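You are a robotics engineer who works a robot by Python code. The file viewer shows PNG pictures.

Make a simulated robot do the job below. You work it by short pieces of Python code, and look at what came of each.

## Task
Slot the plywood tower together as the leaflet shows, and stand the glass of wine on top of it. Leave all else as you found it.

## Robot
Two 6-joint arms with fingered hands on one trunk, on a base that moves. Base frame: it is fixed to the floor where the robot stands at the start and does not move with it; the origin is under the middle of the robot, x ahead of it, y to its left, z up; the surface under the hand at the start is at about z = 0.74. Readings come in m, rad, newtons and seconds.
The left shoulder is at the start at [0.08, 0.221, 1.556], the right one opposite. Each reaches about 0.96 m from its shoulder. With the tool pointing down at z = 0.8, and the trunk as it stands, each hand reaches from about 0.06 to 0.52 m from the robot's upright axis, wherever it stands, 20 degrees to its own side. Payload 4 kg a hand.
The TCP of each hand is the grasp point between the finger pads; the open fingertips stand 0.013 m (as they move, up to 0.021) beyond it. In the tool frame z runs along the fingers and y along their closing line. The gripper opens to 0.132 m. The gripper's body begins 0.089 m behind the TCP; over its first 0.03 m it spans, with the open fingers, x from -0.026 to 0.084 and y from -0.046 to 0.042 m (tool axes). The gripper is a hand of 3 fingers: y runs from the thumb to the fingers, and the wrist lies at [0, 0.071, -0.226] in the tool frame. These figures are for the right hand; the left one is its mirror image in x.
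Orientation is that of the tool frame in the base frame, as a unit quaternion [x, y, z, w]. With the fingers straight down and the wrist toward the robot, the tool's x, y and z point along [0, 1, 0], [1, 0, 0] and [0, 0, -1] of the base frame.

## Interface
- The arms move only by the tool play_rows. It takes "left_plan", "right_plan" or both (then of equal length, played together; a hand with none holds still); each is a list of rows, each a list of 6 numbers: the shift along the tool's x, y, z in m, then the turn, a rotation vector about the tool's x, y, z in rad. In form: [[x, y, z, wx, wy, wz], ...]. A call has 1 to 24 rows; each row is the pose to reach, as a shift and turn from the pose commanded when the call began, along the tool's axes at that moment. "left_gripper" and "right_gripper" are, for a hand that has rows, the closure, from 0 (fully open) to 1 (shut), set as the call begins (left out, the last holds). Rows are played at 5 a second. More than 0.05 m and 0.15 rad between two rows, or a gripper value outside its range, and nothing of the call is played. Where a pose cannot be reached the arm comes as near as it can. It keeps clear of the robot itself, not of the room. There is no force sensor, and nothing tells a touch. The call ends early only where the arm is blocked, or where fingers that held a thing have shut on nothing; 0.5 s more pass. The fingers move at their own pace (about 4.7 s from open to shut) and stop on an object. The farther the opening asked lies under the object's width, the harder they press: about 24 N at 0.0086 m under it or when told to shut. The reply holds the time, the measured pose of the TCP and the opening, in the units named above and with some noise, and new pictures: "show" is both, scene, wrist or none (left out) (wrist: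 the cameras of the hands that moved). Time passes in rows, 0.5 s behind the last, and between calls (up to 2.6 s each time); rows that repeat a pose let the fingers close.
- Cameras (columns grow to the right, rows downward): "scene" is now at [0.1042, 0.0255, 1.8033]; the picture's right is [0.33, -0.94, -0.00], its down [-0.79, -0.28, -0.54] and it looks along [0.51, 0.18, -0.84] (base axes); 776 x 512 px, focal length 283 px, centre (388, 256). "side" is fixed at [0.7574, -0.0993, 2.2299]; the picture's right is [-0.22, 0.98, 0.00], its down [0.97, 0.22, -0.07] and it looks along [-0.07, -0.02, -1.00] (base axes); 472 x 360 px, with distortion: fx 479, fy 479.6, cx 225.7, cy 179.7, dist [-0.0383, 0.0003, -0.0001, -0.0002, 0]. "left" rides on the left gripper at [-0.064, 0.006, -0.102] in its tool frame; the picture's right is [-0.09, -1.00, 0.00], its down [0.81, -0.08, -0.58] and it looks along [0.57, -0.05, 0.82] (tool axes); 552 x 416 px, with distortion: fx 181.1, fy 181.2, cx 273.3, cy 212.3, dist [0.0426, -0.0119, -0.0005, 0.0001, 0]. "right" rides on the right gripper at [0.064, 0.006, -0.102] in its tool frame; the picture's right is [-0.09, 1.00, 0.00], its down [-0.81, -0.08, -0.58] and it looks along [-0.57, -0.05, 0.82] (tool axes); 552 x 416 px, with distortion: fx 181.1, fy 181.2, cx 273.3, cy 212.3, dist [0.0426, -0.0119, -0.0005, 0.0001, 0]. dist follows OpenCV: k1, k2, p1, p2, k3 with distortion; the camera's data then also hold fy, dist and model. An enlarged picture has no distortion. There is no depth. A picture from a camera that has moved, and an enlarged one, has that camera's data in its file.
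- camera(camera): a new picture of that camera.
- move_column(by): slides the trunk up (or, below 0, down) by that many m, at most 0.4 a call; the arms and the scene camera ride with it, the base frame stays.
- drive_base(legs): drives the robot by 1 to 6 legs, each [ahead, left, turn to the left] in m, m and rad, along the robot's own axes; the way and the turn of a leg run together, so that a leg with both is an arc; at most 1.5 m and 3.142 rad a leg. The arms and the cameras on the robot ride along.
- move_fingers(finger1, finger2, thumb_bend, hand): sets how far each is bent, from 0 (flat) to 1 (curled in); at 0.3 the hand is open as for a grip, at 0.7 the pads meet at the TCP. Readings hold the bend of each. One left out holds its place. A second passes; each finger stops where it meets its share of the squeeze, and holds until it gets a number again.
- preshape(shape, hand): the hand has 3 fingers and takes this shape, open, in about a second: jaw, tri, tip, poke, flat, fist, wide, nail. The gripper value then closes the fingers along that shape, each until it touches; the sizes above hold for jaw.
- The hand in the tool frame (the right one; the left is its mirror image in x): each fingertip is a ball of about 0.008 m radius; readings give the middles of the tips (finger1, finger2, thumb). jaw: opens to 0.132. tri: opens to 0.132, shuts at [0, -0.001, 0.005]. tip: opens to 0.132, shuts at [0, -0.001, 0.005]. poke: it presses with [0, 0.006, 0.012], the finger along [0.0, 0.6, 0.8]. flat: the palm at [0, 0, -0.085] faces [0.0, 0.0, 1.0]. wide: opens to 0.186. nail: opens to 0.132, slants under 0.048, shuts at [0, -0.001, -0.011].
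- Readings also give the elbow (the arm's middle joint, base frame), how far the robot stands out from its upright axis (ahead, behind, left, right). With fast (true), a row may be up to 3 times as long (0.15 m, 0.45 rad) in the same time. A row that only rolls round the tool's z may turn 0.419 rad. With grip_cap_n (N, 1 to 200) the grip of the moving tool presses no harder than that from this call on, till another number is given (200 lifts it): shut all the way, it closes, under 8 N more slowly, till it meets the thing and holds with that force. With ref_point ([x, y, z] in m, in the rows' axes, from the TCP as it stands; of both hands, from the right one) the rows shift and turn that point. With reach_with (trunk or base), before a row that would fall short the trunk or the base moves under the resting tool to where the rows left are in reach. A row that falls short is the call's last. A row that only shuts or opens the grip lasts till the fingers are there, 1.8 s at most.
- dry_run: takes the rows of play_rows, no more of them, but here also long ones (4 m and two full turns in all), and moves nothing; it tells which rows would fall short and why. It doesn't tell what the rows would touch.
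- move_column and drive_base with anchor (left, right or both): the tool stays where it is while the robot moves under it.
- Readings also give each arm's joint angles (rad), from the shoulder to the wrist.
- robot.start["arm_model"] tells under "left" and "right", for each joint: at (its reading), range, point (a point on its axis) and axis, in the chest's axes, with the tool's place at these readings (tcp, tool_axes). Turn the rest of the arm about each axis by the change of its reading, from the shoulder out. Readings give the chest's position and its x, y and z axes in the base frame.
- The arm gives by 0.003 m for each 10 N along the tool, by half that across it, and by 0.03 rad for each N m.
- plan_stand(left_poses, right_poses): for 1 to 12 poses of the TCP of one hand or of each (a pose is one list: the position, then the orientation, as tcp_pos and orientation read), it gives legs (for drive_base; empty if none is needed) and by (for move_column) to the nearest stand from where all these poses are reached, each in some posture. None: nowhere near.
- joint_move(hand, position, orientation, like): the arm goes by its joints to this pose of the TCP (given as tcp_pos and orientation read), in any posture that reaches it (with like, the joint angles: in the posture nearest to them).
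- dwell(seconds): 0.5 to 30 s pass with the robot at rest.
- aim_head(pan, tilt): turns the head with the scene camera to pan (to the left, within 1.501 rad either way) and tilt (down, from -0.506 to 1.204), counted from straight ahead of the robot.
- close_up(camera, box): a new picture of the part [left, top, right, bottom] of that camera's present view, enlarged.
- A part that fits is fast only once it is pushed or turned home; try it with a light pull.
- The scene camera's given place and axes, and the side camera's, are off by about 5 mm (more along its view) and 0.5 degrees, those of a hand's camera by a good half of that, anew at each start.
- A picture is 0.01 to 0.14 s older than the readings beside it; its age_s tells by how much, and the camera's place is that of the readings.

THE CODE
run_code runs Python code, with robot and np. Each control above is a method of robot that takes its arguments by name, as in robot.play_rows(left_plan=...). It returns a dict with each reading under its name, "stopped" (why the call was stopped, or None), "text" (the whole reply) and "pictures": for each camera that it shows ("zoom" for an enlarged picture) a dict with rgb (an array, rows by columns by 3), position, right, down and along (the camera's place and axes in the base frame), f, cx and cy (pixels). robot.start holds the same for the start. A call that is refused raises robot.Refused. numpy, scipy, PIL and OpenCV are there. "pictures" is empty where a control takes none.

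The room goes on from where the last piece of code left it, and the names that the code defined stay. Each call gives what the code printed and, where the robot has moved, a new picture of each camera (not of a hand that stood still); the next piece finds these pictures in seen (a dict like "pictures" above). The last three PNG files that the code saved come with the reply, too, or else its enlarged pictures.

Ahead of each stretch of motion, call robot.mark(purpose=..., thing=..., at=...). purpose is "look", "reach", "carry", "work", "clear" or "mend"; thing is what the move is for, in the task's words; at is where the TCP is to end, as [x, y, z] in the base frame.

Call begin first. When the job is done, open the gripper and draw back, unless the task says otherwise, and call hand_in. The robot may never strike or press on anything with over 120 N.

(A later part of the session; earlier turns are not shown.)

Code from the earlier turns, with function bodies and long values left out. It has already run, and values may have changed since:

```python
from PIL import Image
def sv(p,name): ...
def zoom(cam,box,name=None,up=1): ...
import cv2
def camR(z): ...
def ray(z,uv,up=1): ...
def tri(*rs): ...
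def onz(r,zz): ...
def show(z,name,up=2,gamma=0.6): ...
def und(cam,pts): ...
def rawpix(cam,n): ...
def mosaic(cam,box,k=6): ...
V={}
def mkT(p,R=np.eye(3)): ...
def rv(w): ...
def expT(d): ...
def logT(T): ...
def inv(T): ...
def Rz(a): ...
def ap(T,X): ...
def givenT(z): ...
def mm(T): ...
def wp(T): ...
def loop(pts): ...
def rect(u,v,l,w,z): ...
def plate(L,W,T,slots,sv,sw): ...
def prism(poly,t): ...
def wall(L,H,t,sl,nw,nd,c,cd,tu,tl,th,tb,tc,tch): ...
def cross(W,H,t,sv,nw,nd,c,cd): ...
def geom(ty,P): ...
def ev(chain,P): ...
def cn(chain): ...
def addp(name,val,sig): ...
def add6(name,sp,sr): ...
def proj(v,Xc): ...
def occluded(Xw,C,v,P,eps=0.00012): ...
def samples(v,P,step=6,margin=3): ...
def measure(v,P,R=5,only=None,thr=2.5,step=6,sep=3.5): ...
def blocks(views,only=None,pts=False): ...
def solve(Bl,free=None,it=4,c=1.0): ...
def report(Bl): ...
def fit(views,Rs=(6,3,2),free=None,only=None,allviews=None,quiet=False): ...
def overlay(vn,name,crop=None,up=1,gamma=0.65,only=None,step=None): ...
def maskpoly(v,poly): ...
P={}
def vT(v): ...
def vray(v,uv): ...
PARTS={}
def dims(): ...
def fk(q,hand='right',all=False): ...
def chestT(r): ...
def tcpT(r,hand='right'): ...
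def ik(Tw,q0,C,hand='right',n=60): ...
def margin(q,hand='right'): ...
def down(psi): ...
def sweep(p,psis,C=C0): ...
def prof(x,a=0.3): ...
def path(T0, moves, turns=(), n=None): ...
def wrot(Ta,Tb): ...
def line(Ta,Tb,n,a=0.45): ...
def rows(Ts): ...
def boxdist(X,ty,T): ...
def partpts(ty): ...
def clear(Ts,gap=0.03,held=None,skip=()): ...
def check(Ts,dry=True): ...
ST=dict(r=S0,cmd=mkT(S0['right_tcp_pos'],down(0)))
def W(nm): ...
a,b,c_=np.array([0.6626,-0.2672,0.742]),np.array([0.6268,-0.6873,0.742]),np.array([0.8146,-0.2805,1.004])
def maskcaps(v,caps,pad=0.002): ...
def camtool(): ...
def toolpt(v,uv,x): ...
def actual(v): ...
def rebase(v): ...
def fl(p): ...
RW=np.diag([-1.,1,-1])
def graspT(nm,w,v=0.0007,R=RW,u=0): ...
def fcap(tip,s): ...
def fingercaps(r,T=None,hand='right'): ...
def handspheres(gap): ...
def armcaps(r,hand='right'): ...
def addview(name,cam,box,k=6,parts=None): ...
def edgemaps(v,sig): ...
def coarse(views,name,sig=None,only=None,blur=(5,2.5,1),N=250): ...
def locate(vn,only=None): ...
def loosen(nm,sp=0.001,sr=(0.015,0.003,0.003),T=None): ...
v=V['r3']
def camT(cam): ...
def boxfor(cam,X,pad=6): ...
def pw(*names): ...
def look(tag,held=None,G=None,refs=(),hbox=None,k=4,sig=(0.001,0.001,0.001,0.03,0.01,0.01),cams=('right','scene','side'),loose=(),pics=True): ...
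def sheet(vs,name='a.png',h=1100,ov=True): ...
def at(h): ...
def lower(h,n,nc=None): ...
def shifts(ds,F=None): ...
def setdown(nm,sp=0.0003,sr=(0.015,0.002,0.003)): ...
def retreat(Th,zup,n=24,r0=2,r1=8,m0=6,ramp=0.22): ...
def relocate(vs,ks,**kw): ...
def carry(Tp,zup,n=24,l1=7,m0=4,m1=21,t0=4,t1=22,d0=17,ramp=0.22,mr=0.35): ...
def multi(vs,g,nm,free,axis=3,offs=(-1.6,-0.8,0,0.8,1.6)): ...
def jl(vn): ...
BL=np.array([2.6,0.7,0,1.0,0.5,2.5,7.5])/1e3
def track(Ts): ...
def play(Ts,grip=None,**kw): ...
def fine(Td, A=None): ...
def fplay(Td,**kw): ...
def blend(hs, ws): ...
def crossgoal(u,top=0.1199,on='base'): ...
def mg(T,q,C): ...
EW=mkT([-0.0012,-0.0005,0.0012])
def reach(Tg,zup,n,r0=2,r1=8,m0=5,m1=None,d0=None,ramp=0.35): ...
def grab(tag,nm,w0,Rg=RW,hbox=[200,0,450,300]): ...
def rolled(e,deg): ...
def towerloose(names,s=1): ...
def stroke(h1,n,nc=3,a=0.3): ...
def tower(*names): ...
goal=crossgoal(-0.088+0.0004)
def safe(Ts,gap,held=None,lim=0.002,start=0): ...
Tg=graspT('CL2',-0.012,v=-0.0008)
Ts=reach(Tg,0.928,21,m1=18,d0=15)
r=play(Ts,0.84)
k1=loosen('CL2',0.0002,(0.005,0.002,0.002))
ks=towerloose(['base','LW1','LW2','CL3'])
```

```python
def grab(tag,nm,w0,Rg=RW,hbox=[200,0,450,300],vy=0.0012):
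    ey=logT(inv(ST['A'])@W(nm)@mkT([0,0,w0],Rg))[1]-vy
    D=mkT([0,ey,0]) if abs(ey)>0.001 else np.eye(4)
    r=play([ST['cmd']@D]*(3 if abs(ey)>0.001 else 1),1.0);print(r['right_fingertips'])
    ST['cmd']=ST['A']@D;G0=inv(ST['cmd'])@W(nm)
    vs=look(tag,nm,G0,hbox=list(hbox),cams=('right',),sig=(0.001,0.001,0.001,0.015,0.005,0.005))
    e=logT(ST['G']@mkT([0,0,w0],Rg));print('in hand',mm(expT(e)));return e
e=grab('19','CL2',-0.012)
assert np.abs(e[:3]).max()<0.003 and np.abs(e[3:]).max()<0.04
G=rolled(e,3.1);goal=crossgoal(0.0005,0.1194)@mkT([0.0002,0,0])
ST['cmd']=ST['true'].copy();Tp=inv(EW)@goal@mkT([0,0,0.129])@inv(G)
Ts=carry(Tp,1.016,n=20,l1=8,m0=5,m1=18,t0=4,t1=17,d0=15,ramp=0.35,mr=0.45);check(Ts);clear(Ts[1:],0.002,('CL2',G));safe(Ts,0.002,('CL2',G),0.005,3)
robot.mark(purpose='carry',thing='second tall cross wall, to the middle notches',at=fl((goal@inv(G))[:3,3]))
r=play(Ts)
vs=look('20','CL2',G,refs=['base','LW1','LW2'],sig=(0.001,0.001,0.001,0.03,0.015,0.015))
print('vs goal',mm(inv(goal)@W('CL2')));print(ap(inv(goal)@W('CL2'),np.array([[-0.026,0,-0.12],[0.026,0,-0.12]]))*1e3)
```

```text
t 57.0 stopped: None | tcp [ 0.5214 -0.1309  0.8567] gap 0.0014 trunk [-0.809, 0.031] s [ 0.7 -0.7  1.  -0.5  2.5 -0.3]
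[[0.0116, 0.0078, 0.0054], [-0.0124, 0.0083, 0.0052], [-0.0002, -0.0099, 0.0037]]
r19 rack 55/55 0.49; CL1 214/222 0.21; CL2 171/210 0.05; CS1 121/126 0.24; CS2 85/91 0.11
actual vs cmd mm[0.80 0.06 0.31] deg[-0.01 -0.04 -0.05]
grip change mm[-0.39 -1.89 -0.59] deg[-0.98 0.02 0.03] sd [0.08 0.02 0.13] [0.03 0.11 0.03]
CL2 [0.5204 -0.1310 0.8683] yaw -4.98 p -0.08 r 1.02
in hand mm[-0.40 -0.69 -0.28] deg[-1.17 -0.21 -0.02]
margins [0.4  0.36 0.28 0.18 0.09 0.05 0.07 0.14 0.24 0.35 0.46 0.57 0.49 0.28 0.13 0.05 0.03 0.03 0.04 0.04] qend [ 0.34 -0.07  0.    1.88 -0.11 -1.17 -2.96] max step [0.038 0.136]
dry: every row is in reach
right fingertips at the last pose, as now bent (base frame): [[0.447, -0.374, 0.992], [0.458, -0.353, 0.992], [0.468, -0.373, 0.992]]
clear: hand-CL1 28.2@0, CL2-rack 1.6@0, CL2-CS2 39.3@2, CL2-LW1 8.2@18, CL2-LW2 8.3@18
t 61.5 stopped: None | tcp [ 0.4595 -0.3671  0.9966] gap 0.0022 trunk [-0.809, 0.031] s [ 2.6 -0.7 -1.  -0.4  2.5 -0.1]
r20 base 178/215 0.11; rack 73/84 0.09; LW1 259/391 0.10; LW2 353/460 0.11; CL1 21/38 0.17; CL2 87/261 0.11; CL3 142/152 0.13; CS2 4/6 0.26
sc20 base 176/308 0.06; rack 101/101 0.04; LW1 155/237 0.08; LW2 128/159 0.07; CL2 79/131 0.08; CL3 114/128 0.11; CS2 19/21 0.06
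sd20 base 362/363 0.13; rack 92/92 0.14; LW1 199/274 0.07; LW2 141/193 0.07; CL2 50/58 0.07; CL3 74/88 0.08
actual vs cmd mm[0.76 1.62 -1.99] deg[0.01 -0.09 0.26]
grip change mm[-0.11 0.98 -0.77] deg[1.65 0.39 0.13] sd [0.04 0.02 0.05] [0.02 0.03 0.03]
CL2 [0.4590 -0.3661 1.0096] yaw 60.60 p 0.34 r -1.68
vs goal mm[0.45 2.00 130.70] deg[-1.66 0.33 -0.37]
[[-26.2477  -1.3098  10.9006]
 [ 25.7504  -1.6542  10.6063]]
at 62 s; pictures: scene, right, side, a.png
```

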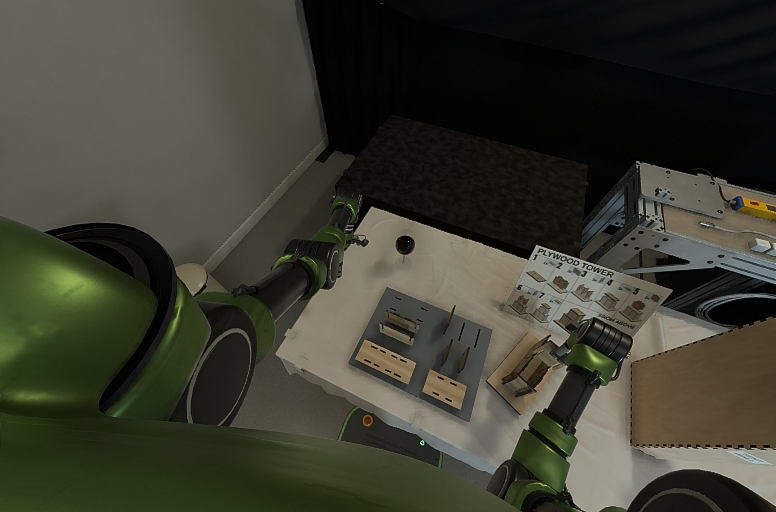

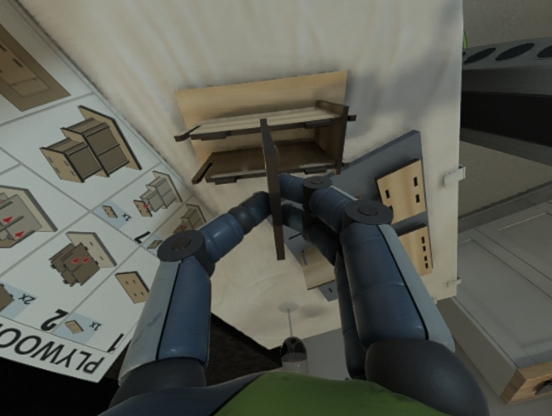

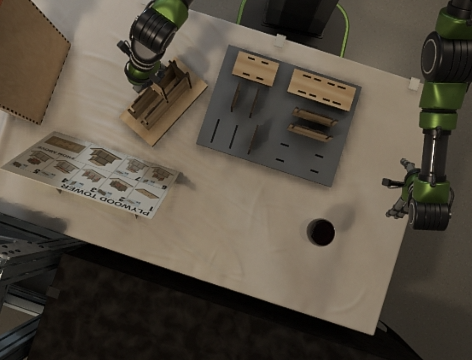

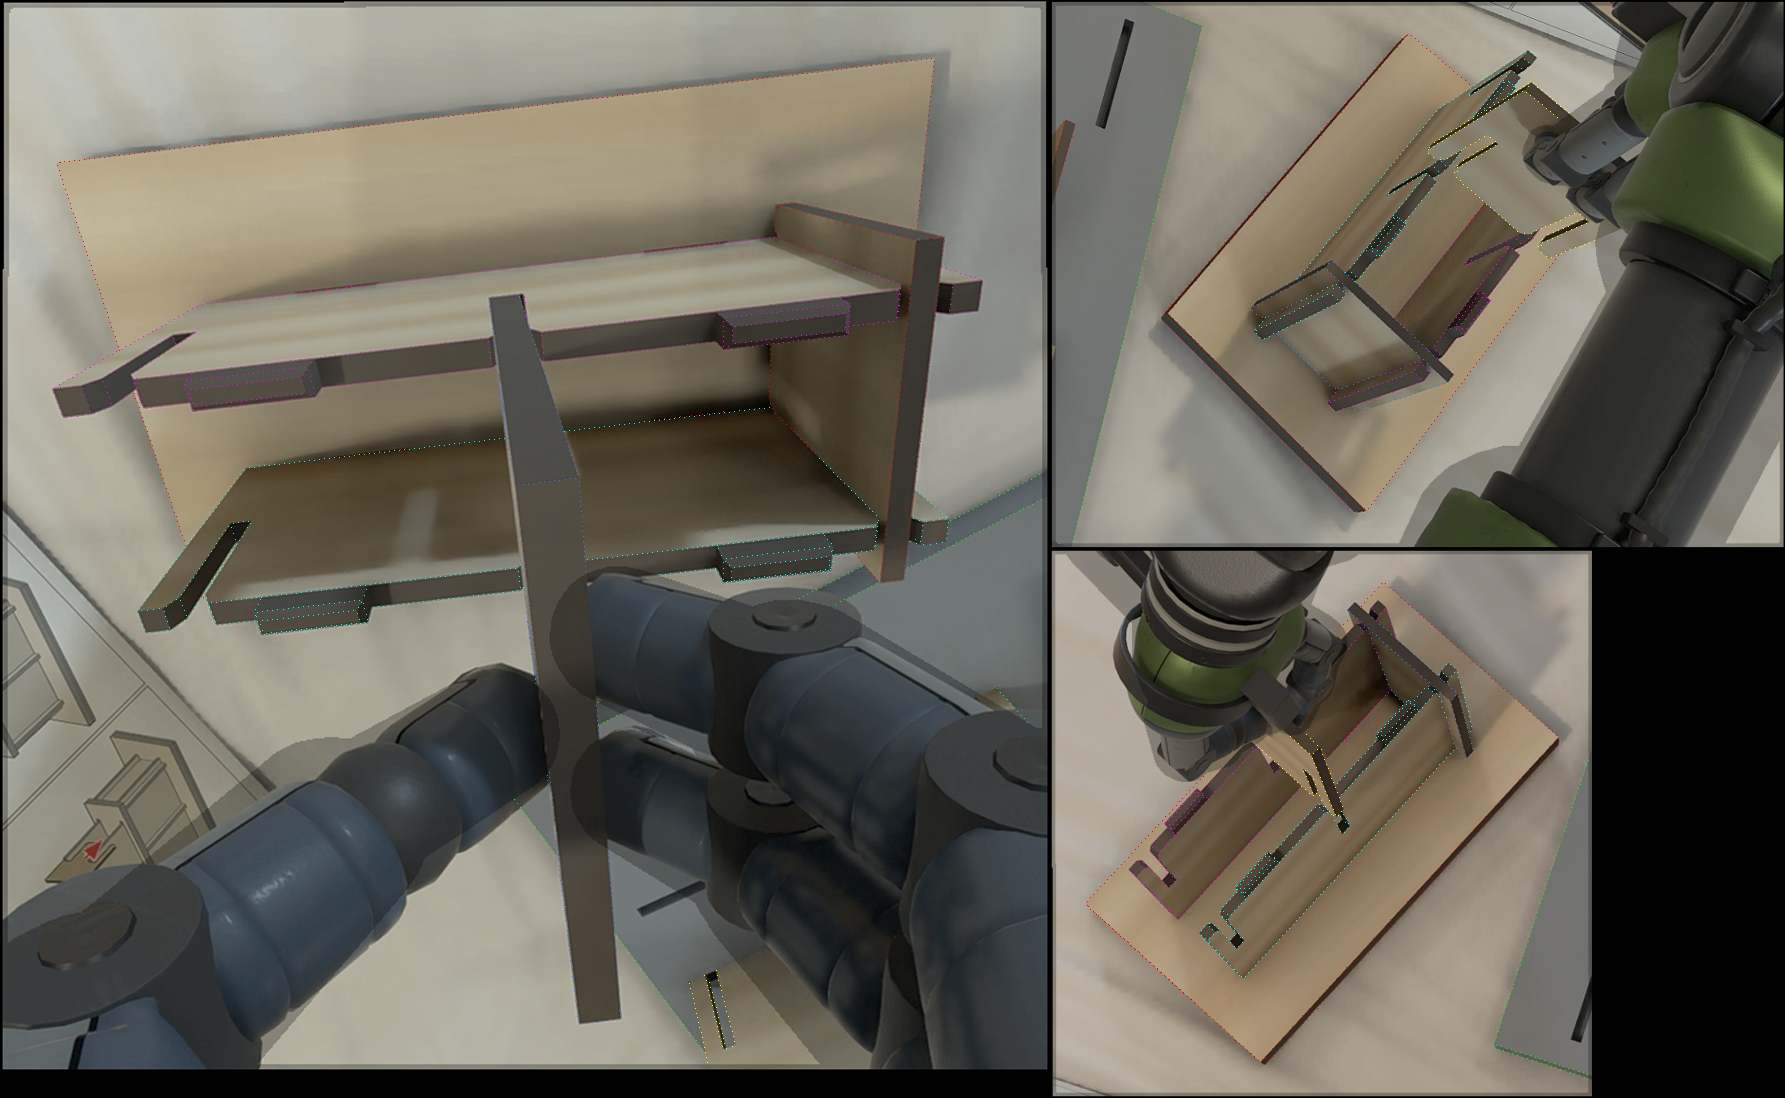

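```python
robot.mark(purpose='work',thing='second tall cross wall, slid down the notches',at=fl(at(0)[:3,3]))
r=fplay(stroke(-0.002,19,a=0.33))
ks=towerloose(['base','LW1','LW2','CL3'])
vs=look('21','CL2',ST['G'],refs=['base','LW1','LW2'],loose=ks,sig=(0.0005,0.0005,0.001,0.01,0.01,0.01),k=3)
print('base moved',mm(expT(P[ks[0]])));print('vs goal',mm(inv(goal)@W('CL2')));tower('LW1','LW2','CL3','CL2')
```

```text
t 65.4 stopped: None | tcp [ 0.46   -0.3693  0.8661] gap 0.0028 trunk [-0.809, 0.031] s [ 2.6  0.7 -1.  -0.5  2.5  3. ]
r21 base 200/223 0.09; deck 49/49 0.12; roof 141/144 0.14; rack 58/69 0.10; LW1 195/272 0.12; LW2 685/814 0.10; CL2 95/156 0.16; CL3 215/233 0.13
sc21 base 148/279 0.04; roof 23/23 0.08; rack 110/110 0.05; LW1 144/204 0.09; LW2 64/98 0.08; CL2 23/68 0.08; CL3 115/128 0.10; CS2 55/59 0.07
sd21 base 333/335 0.09; rack 92/92 0.13; LW1 195/263 0.08; LW2 60/106 0.09; CL2 30/37 0.09; CL3 49/64 0.06
actual vs cmd mm[0.13 -0.01 -1.61] deg[0.02 -0.05 0.05]
grip change mm[0.04 -0.01 -0.34] deg[-0.05 0.07 -0.05] sd [0.06 0.02 0.08] [0.03 0.05 0.03]
CL2 [0.4606 -0.3677 0.8789] yaw 60.98 p 0.04 r 0.02
base moved mm[-0.01 -0.05 -0.04] deg[0.00 0.00 0.02]
vs goal mm[-0.17 -0.19 -0.06] deg[0.04 0.02 0.00]
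  LW1 [0.0004 0.0262 0.0001] yaw 0.00 p 0.04 r 0.14
  LW2 [0.0004 -0.0258 0.0001] yaw -0.01 p 0.02 r 0.03
  CL3 [-0.0874 0.0003 0.1195] yaw 89.91 p -0.03 r -0.06
  CL2 [0.0007 0.0001 0.1194] yaw 89.98 p 0.02 r 0.04
at 65 s; pictures: scene, right, side, a.png
```

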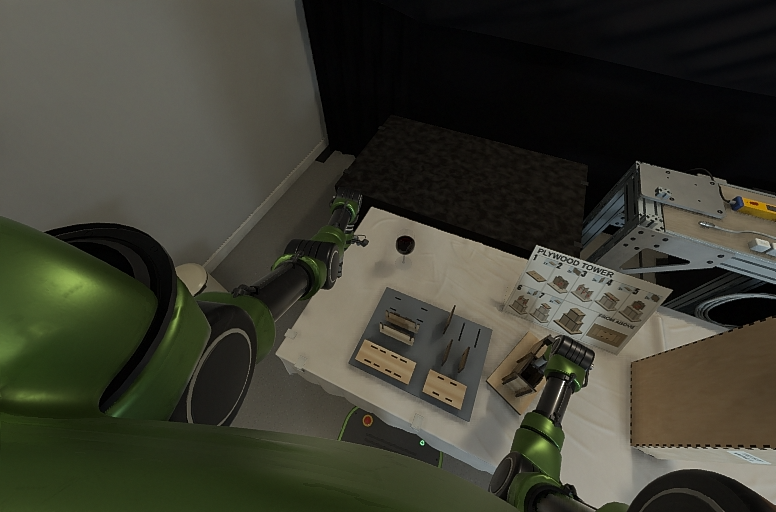

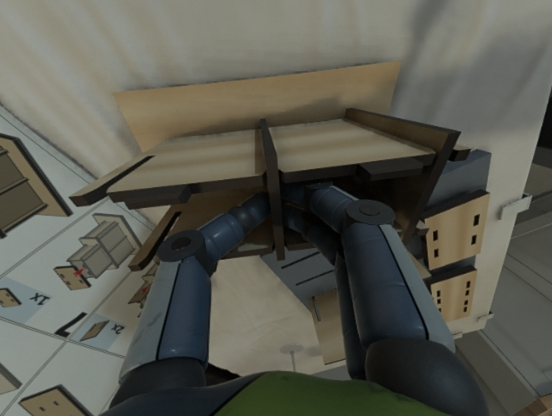

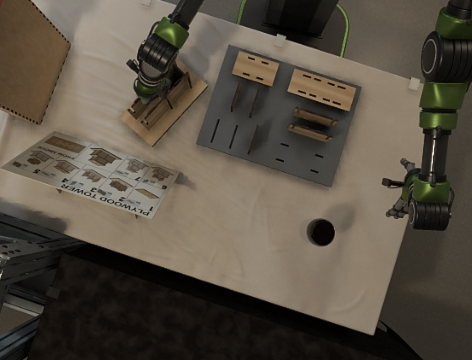

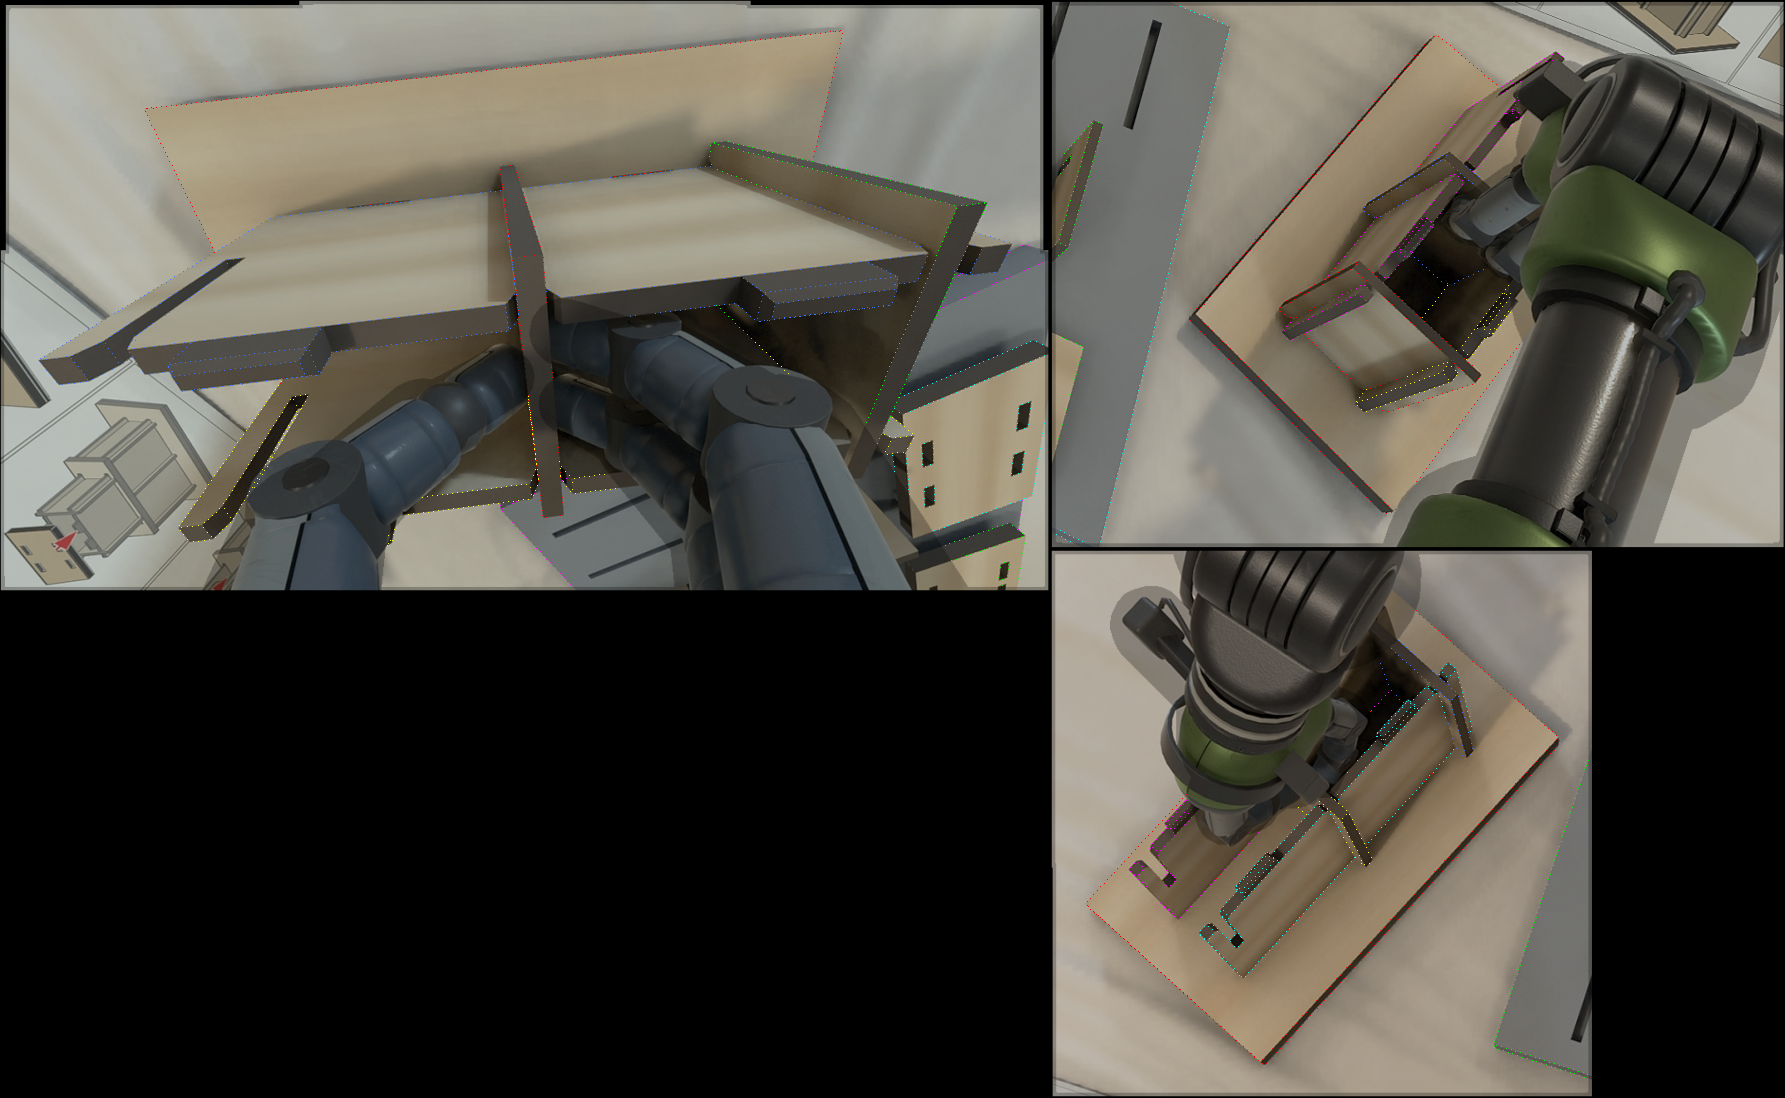

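```python
setdown('CL2')
Tg=graspT('CL1',-0.012,v=-0.001)
Ts=reach(Tg,0.928,21,m1=18,d0=15);check(Ts,False);clear(Ts,0.02);safe(Ts,0.02,start=5,lim=0.004)
robot.mark(purpose='reach',thing='third tall cross wall',at=fl(Tg[:3,3]))
r=play(Ts,0.84)
k1=loosen('CL1',0.0003,(0.005,0.002,0.002));ks=towerloose(['base','LW1','LW2','CL3','CL2'])
vs=look('22',refs=['CL1','base','LW1','LW2'],hbox=[100,0,450,300],loose=[k1]+ks,k=3)
print('hand vs grasp',mm(inv(Tg)@ST['A']));tower('LW1','LW2','CL3','CL2')
assert np.abs(logT(inv(Tg)@ST['A'])[:3]).max()<0.003
e=grab('23','CL1',-0.012,vy=0.0002)
G=rolled(e,4);goal=crossgoal(0.0885,0.1194)@mkT([0.0002,0,0])
ST['cmd']=ST['true'].copy();Tp=inv(EW)@goal@mkT([0,0,0.128],Rz(np.radians(-1)))@inv(G)
Ts=carry(Tp,1.016,n=21,l1=10,m0=4,m1=19,t0=3,t1=19,d0=17,ramp=0.35,mr=0.45);check(Ts);clear(Ts[1:],0.002,('CL1',G));safe(Ts,0.002,('CL1',G),0.005,3)
```

```text
margins [0.07 0.07 0.07 0.07 0.06 0.06 0.13 0.28 0.52 0.78 0.68 0.54 0.42 0.31 0.23 0.19 0.21 0.27 0.35 0.39 0.4 ] qend [-0.45  0.46  0.    0.75 -0.58 -1.61 -0.93] max step [0.043 0.137]
clear: hand-LW1 1.4@0, hand-LW2 2.6@0, hand-CL2 4.3@0, hand-CL1 5.6@20
t 70.6 stopped: None | tcp [ 0.5255 -0.0707  0.8575] gap 0.0203 trunk [-0.809, 0.031] s [-2.6  0.7 -1.   0.5  2.5  3. ]
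r22 rack 129/129 0.04; SW2 92/129 0.11; CL1 144/208 0.09; CS1 109/115 0.07; CS2 37/94 0.10
sc22 base 70/136 0.12; roof 125/130 0.09; rack 85/87 0.11; LW1 94/167 0.07; LW2 131/185 0.06; CL1 8/22 0.02; CL2 66/109 0.08; CS1 41/48 0.08; CS2 7/7 0.11
sd22 base 390/391 0.11; roof 145/145 0.11; rack 204/204 0.16; LW1 207/270 0.07; LW2 187/269 0.10; CL1 11/14 0.19; CL2 71/87 0.11; CL3 72/88 0.05; CS1 38/73 0.19; CS2 65/74 0.14
actual vs cmd mm[2.22 -0.12 -1.64] deg[0.24 0.14 0.06]
hand vs grasp mm[1.07 0.48 -0.44] deg[0.24 0.14 0.06]
  LW1 [0.0005 0.0262 0.0001] yaw -0.02 p 0.01 r 0.04
  LW2 [0.0005 -0.0258 0.0001] yaw -0.05 p 0.02 r 0.05
  CL3 [-0.0873 0.0003 0.1195] yaw 89.92 p -0.03 r -0.05
  CL2 [0.0007 0.0000 0.1194] yaw 89.99 p 0.01 r -0.01
t 72.0 stopped: None | tcp [ 0.526  -0.071   0.8573] gap 0.0011 trunk [-0.809, 0.031] s [-2.6  0.7 -1.   0.5  2.5  3. ]
[[0.0122, 0.0086, 0.006], [-0.0124, 0.008, 0.0052], [-0.0002, -0.0084, 0.0033]]
r23 rack 80/80 0.06; SW2 141/173 0.12; CL1 127/208 0.08; CS1 83/87 0.06
actual vs cmd mm[-0.45 -0.28 0.26] deg[-0.02 0.02 -0.02]
grip change mm[0.52 0.03 -0.88] deg[-0.07 0.09 0.37] sd [0.1  0.02 0.16] [0.04 0.14 0.03]
CL1 [0.5261 -0.0695 0.8685] yaw -5.30 p 0.10 r 0.12
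in hand mm[-0.53 0.46 -0.16] deg[-0.22 0.05 0.32]
margins [0.38 0.36 0.3  0.23 0.15 0.1  0.09 0.13 0.21 0.31 0.42 0.53 0.62 0.43 0.25 0.12 0.04 0.01 0.01 0.01 0.01] qend [ 0.38  0.17  0.    1.61 -0.09 -1.15 -2.99] max step [0.041 0.11 ]
dry: every row is in reach
right fingertips at the last pose, as now bent (base frame): [[0.524, -0.417, 0.991], [0.536, -0.397, 0.991], [0.545, -0.416, 0.991]]
clear: CL1-rack -5.0@0, CL1-CS1 39.4@3, CL1-LW1 7.2@19, CL1-CL2 39.7@11, CL1-LW2 7.5@19
at 72 s; pictures: scene, right, side, a.png
```

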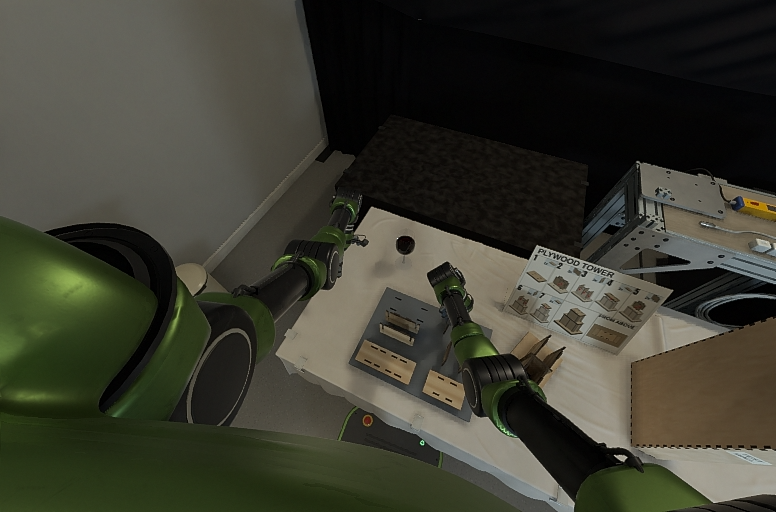

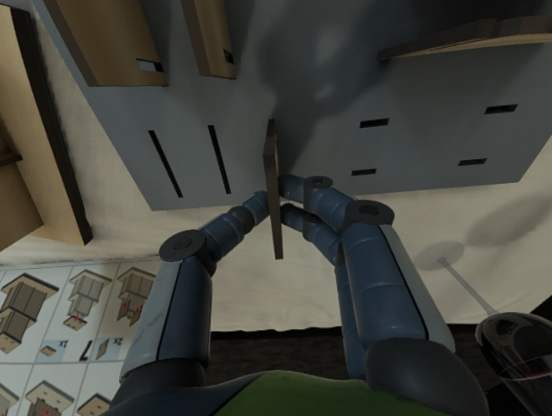

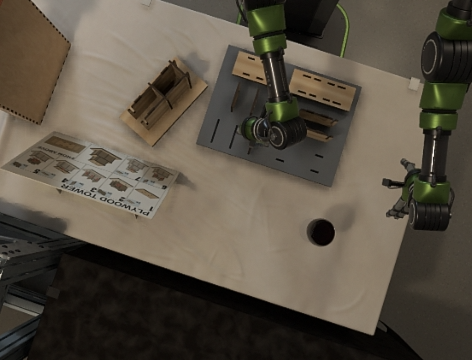

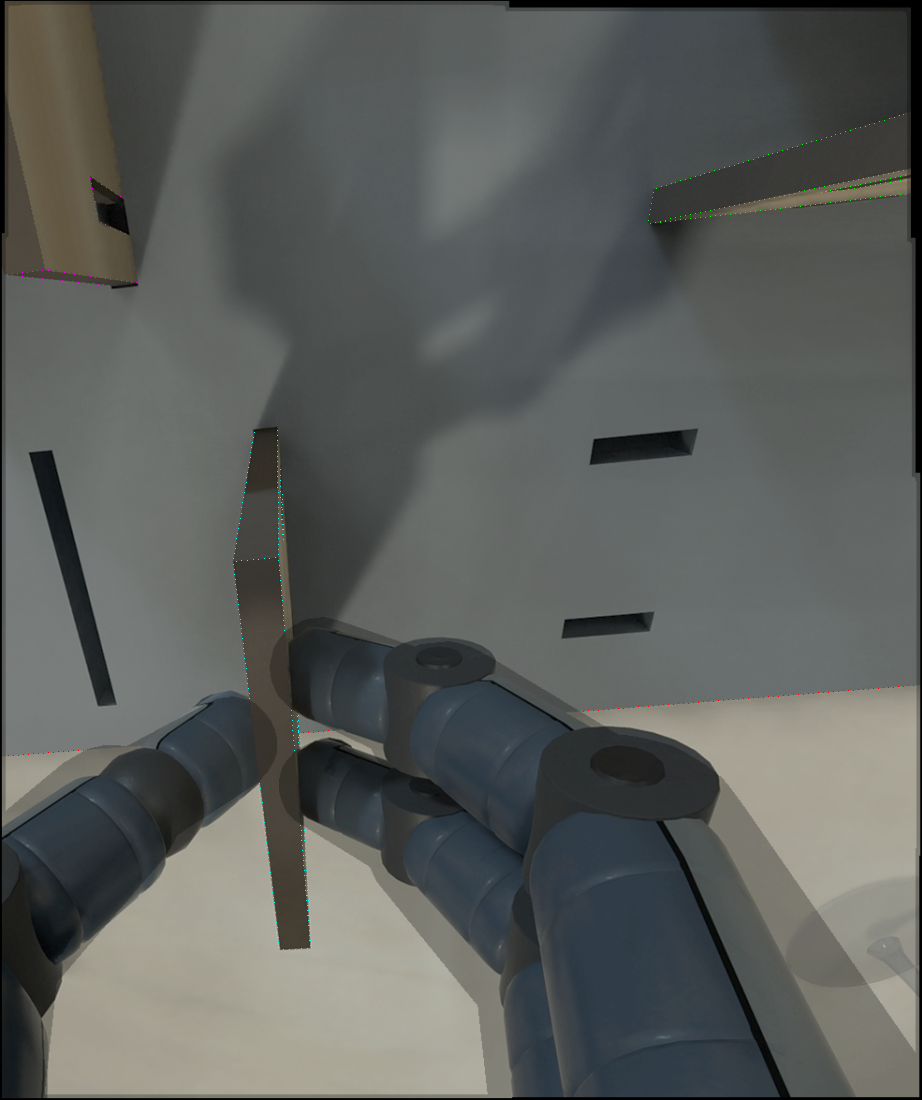

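```python
robot.mark(purpose='carry',thing='third tall cross wall, to the far notches',at=fl((goal@inv(G))[:3,3]))
r=play(Ts);print(r['right_joint angles'])
vs=look('24','CL1',G,refs=['base','LW1','LW2'],sig=(0.001,0.001,0.001,0.03,0.015,0.015))
print('vs goal',mm(inv(goal)@W('CL1')));print(ap(inv(goal)@W('CL1'),np.array([[-0.026,0,-0.12],[0.026,0,-0.12]]))*1e3)
Td=stroke(-0.002,19,a=0.33);check(fine(Td))
```

```text
t 77.2 stopped: None | tcp [ 0.5385 -0.4126  0.9944] gap 0.0018 trunk [-0.809, 0.031] s [ 2.6 -0.7 -1.  -0.5  2.5  0.1]
[0.38, 0.157, 0.0, 1.625, -0.093, -1.159, -2.991]
r24 base 201/232 0.12; deck 92/94 0.17; roof 129/131 0.16; rack 87/114 0.09; LW1 235/330 0.09; LW2 322/429 0.12; CL1 98/251 0.09; CL2 138/156 0.08; CL3 147/210 0.09; CS1 35/35 0.16; CS2 74/77 0.19
sc24 base 198/330 0.05; rack 93/93 0.05; LW1 156/238 0.09; LW2 165/236 0.06; CL1 83/152 0.05; CL2 66/115 0.11; CL3 109/128 0.10
sd24 base 354/357 0.12; rack 92/92 0.27; LW1 189/268 0.09; LW2 113/192 0.06; CL1 23/55 0.09; CL2 71/87 0.11; CL3 67/88 0.06
actual vs cmd mm[1.21 0.36 -0.58] deg[-0.01 0.13 0.27]
grip change mm[-0.09 0.19 -0.30] deg[0.31 0.15 0.05] sd [0.04 0.01 0.05] [0.02 0.03 0.03]
CL1 [0.5376 -0.4102 1.0066] yaw 59.74 p 0.31 r -0.32
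vs goal mm[-0.02 -0.25 127.71] deg[-0.30 0.30 -1.30]
[[-26.6506  -0.2721   7.8516]
 [ 25.3353  -1.4513   7.5829]]
margins [ 0.   -0.01 -0.02 -0.01 -0.01 -0.   -0.    0.    0.    0.01  0.01  0.01  0.02  0.02  0.02  0.03  0.03  0.03  0.03] qend [ 0.38  0.21  0.    1.17 -0.09 -0.76 -2.97] max step [0.01  0.011]
dry: every row is in reach
right fingertips at the last pose, as now bent (base frame): [[0.525, -0.418, 0.862], [0.537, -0.397, 0.862], [0.545, -0.415, 0.863]]
at 77 s; pictures: scene, right, side, a.png
```

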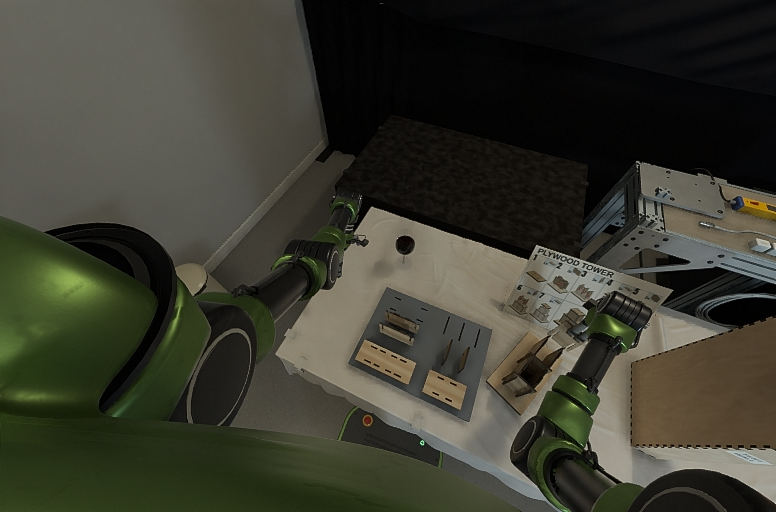

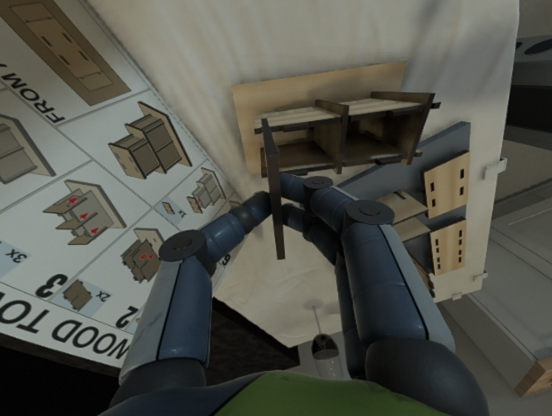

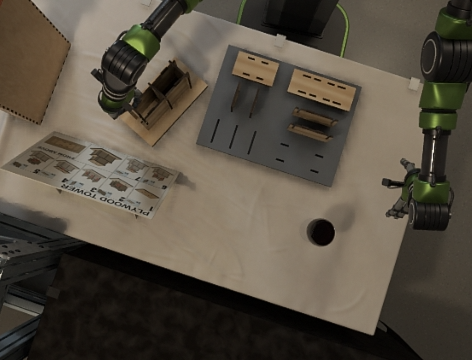

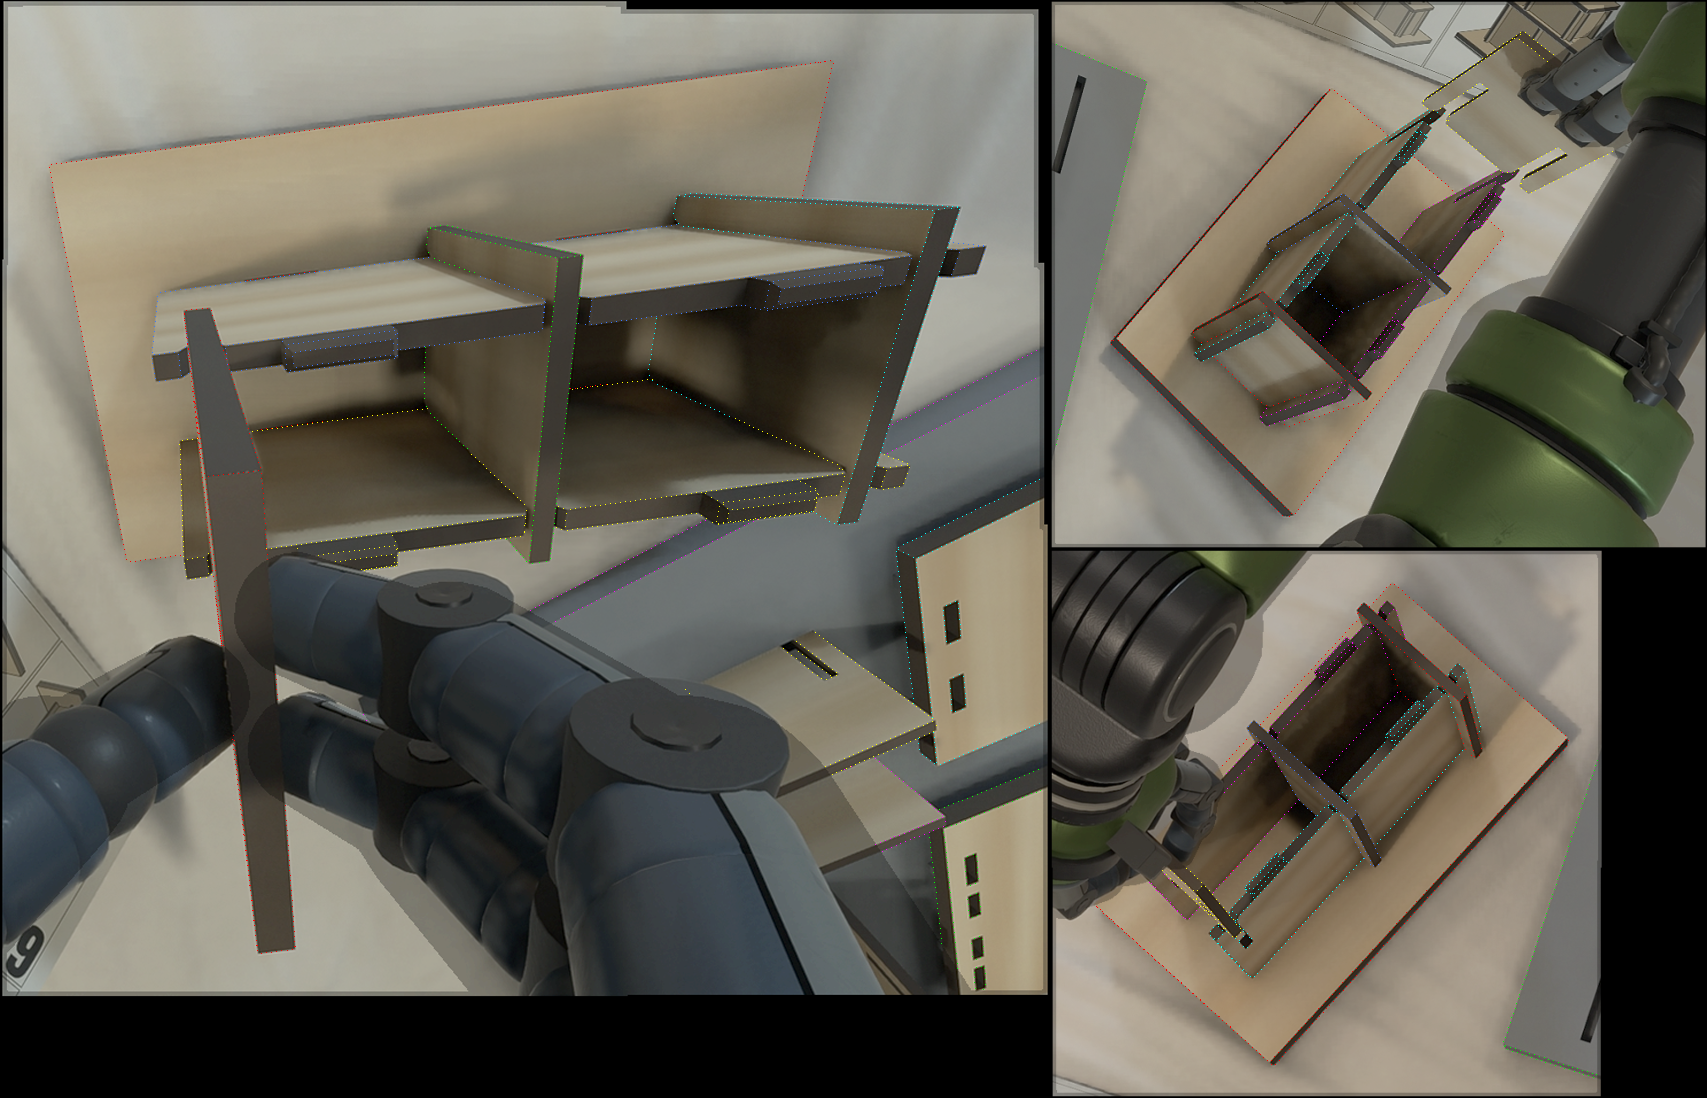

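```python
def stroke2(h1,n,hy,nc=3,a=0.33):
    e=logT(inv(goal)@ST['A']@ST['G']);h0=e[2];out=[]
    for i in range(1,n+1):
        h=h0+(h1-h0)*prof(i/n,a);x=e*(1-prof(i/nc,0.3));x[2]=h;x[5]=e[5]*np.clip((h-hy)/(h0-hy),0,1);out.append(goal@expT(x)@inv(ST['G']))
    return out
Td=stroke2(-0.002,19,0.05);check(fine(Td),False)
robot.mark(purpose='work',thing='third tall cross wall, slid down the notches',at=fl(at(0)[:3,3]))
r=fplay(Td)
ks=towerloose(['base','LW1','LW2','CL3','CL2'])
vs=look('25','CL1',ST['G'],refs=['base','LW1','LW2'],loose=ks,sig=(0.0005,0.0005,0.001,0.01,0.01,0.01),k=3)
print('base moved',mm(expT(P[ks[0]])));print('vs goal',mm(inv(goal)@W('CL1')));tower('LW1','LW2','CL3','CL2','CL1')
```

```text
margins [0.02 0.01 0.01 0.01 0.01 0.01 0.01 0.01 0.01 0.   0.   0.01 0.02 0.02 0.02 0.03 0.03 0.03 0.03] qend [ 0.38  0.21  0.    1.17 -0.09 -0.76 -2.97] max step [0.01  0.006]
t 81.3 stopped: None | tcp [ 0.5375 -0.4121  0.8664] gap 0.002 trunk [-0.809, 0.031] s [ 2.6  0.7 -1.  -0.5  2.5  3. ]
r25 base 224/247 0.10; deck 24/24 0.17; roof 57/60 0.07; rack 5/6 0.07; LW1 236/325 0.11; LW2 430/528 0.12; CL1 90/152 0.25; CL2 204/226 0.11; CL3 154/182 0.12; CS2 59/62 0.18
sc25 base 171/302 0.05; roof 20/20 0.05; rack 110/110 0.06; LW1 135/206 0.09; LW2 108/171 0.08; CL1 23/73 0.15; CL2 65/115 0.13; CL3 111/128 0.10; CS2 54/58 0.06
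sd25 base 305/312 0.11; rack 92/92 0.28; LW1 192/252 0.09; LW2 53/109 0.08; CL1 16/34 0.08; CL2 45/65 0.11; CL3 66/88 0.06
actual vs cmd mm[-0.25 0.02 -2.06] deg[0.00 -0.30 -0.21]
grip change mm[-0.02 -0.11 -0.02] deg[-0.08 0.54 0.21] sd [0.06 0.02 0.08] [0.03 0.05 0.03]
CL1 [0.5378 -0.4100 0.8790] yaw 61.06 p 0.26 r 0.06
base moved mm[-0.00 -0.01 0.00] deg[0.00 -0.00 -0.02]
vs goal mm[0.32 -0.26 0.06] deg[0.08 0.25 0.02]
  LW1 [0.0005 0.0262 0.0001] yaw -0.04 p 0.03 r 0.04
  LW2 [0.0005 -0.0258 0.0001] yaw -0.03 p 0.04 r -0.04
  CL3 [-0.0873 0.0003 0.1194] yaw 89.93 p -0.04 r -0.03
  CL2 [0.0007 0.0002 0.1194] yaw 90.04 p 0.01 r 0.02
  CL1 [0.0888 0.0006 0.1195] yaw 90.04 p 0.25 r 0.08
at 81 s; pictures: scene, right, side, a.png
```

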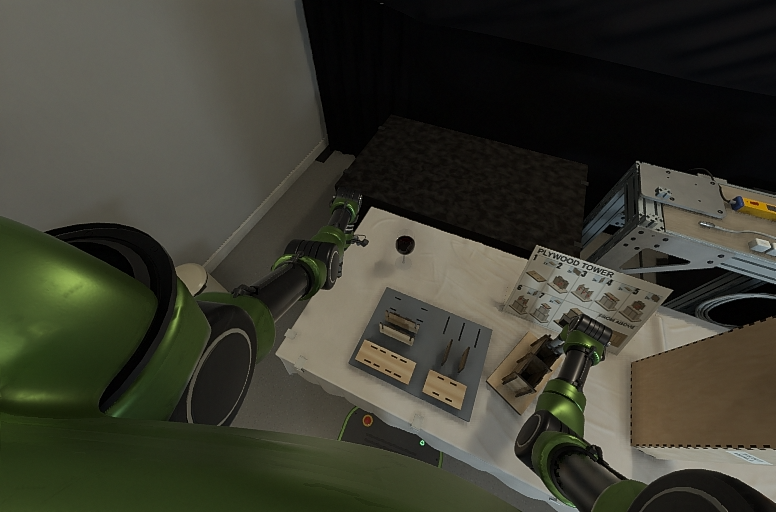

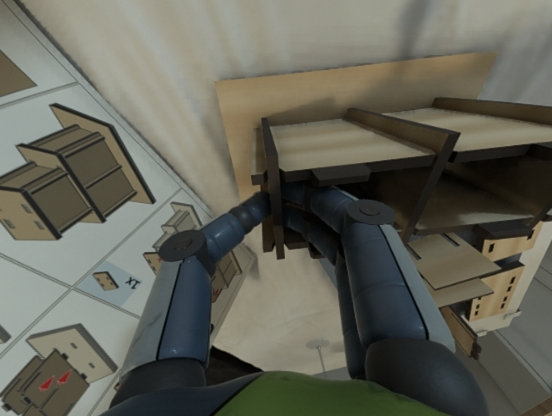

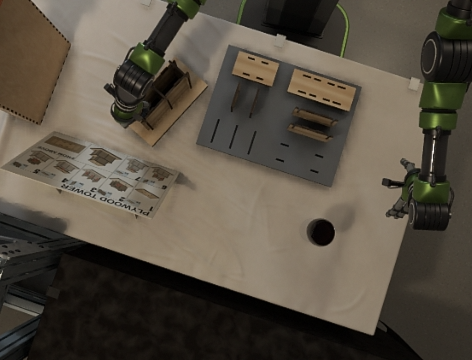

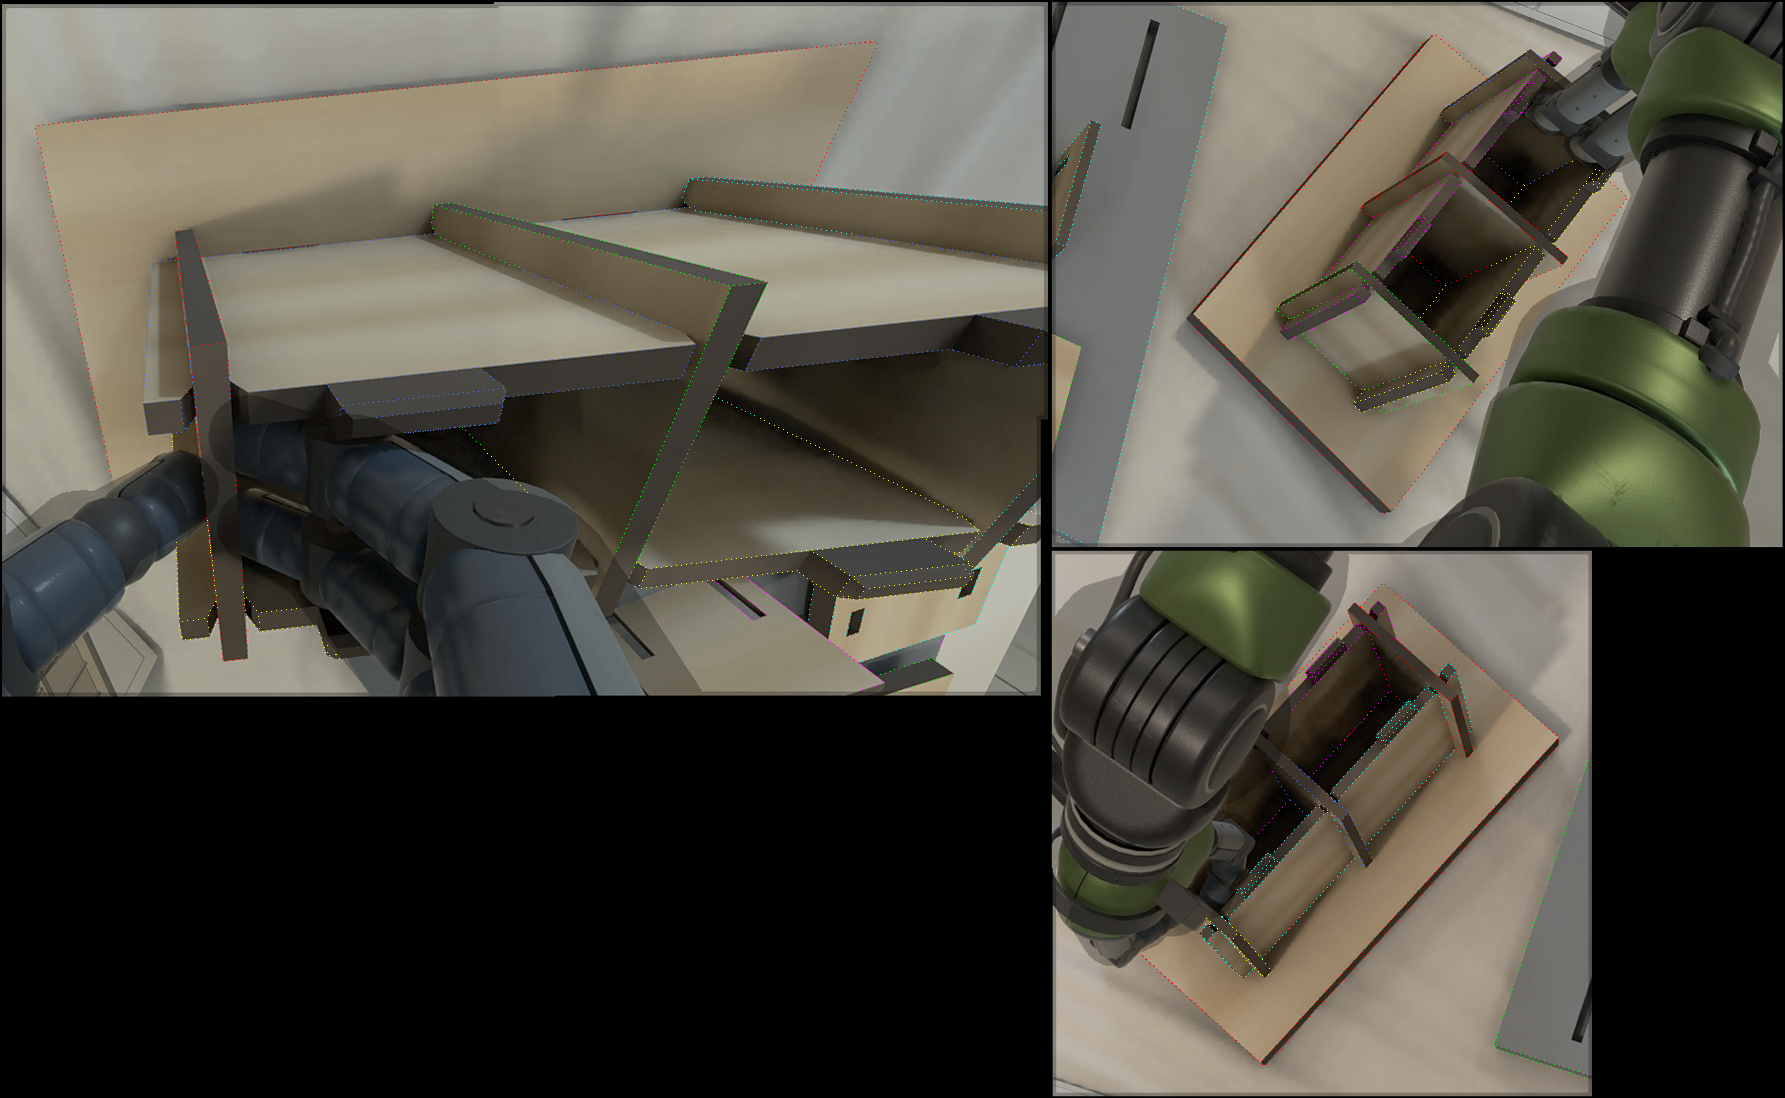

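```python
setdown('CL1')
Tg=graspT('deck',-0.0013,v=0.0005);Th=mkT([0,0,0.03])@Tg
ST['cmd']=ST['true'].copy();T0=ST['cmd'];Tt=inv(EW)@Th;d=(Tt-T0)[:3,3];up=0.928-T0[2,3]
Ts=path(T0,[([0,0,0.002],0,2),([0,0,up-0.002],2,8),([d[0],0,0],5,19,0.45),([0,d[1],0],5,22,0.33),([0,0,d[2]-up],16,24,0.5)],[(wrot(T0,Tt),7,20,0.4)])
check(Ts);clear(Ts[:6],0.035);clear(Ts[6:],0.092);safe(Ts,0.092,start=6,lim=0.005)
robot.mark(purpose='reach',thing='deck plate of the plywood tower',at=fl(Tg[:3,3]))
r=play(Ts,0.31);print(r['right_fingertips'])
ks=towerloose(['base','LW1','LW2','CL3','CL2','CL1'])
vs=look('26',refs=['deck','base','LW1','LW2'],hbox=[120,0,450,300],loose=ks,k=4)
print('hand vs hover',mm(inv(Th)@ST['A']));tower('LW1','LW2','CL3','CL2','CL1')
v=V['r26'];a=overlay('r26',None,only=[]).copy()
for tip in r['right_fingertips']:
    c=ap(inv(camtool()),np.array(tip));n=c/np.linalg.norm(c);e1=np.cross(n,[0,1,0]);e1/=np.linalg.norm(e1);e2=np.cross(n,e1)
    for p_ in proj(v,np.array([c+0.008*(np.cos(t)*e1+np.sin(t)*e2) for t in np.linspace(0,6.28,60)])): cv2.circle(a,tuple(int(x) for x in p_),1,(255,0,0),-1)
Image.fromarray(a).save('b.png')
```

```text
margins [0.03 0.03 0.03 0.02 0.02 0.01 0.03 0.06 0.12 0.19 0.28 0.39 0.52 0.65 0.65 0.68 0.74 0.72 0.75 0.78 0.77 0.77 0.77 0.77] qend [-1.09  0.07  0.    1.16 -0.75 -1.07 -1.64] max step [0.053 0.054]
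dry: every row is in reach
right fingertips at the last pose, as now bent (base frame): [[0.311, 0.093, 0.807], [0.313, 0.117, 0.807], [0.328, 0.103, 0.809]]
clear: hand-LW1 1.4@2, hand-LW2 2.4@0, hand-CL1 12.0@0, hand-CL2 39.6@0
clear: hand-LW1 29.1@2, hand-LW2 33.7@0, hand-CL1 32.3@2, hand-SW1 20.5@15, hand-deck 18.7@17, hand-rack 36.6@17
Traceback (most recent call last):
  File "code45", line 7, in <module>
    r=play(Ts,0.31);print(r['right_fingertips'])
Refused: row 11 steps farther than a row can; nothing moved
at 81 s; pictures: scene, side
```

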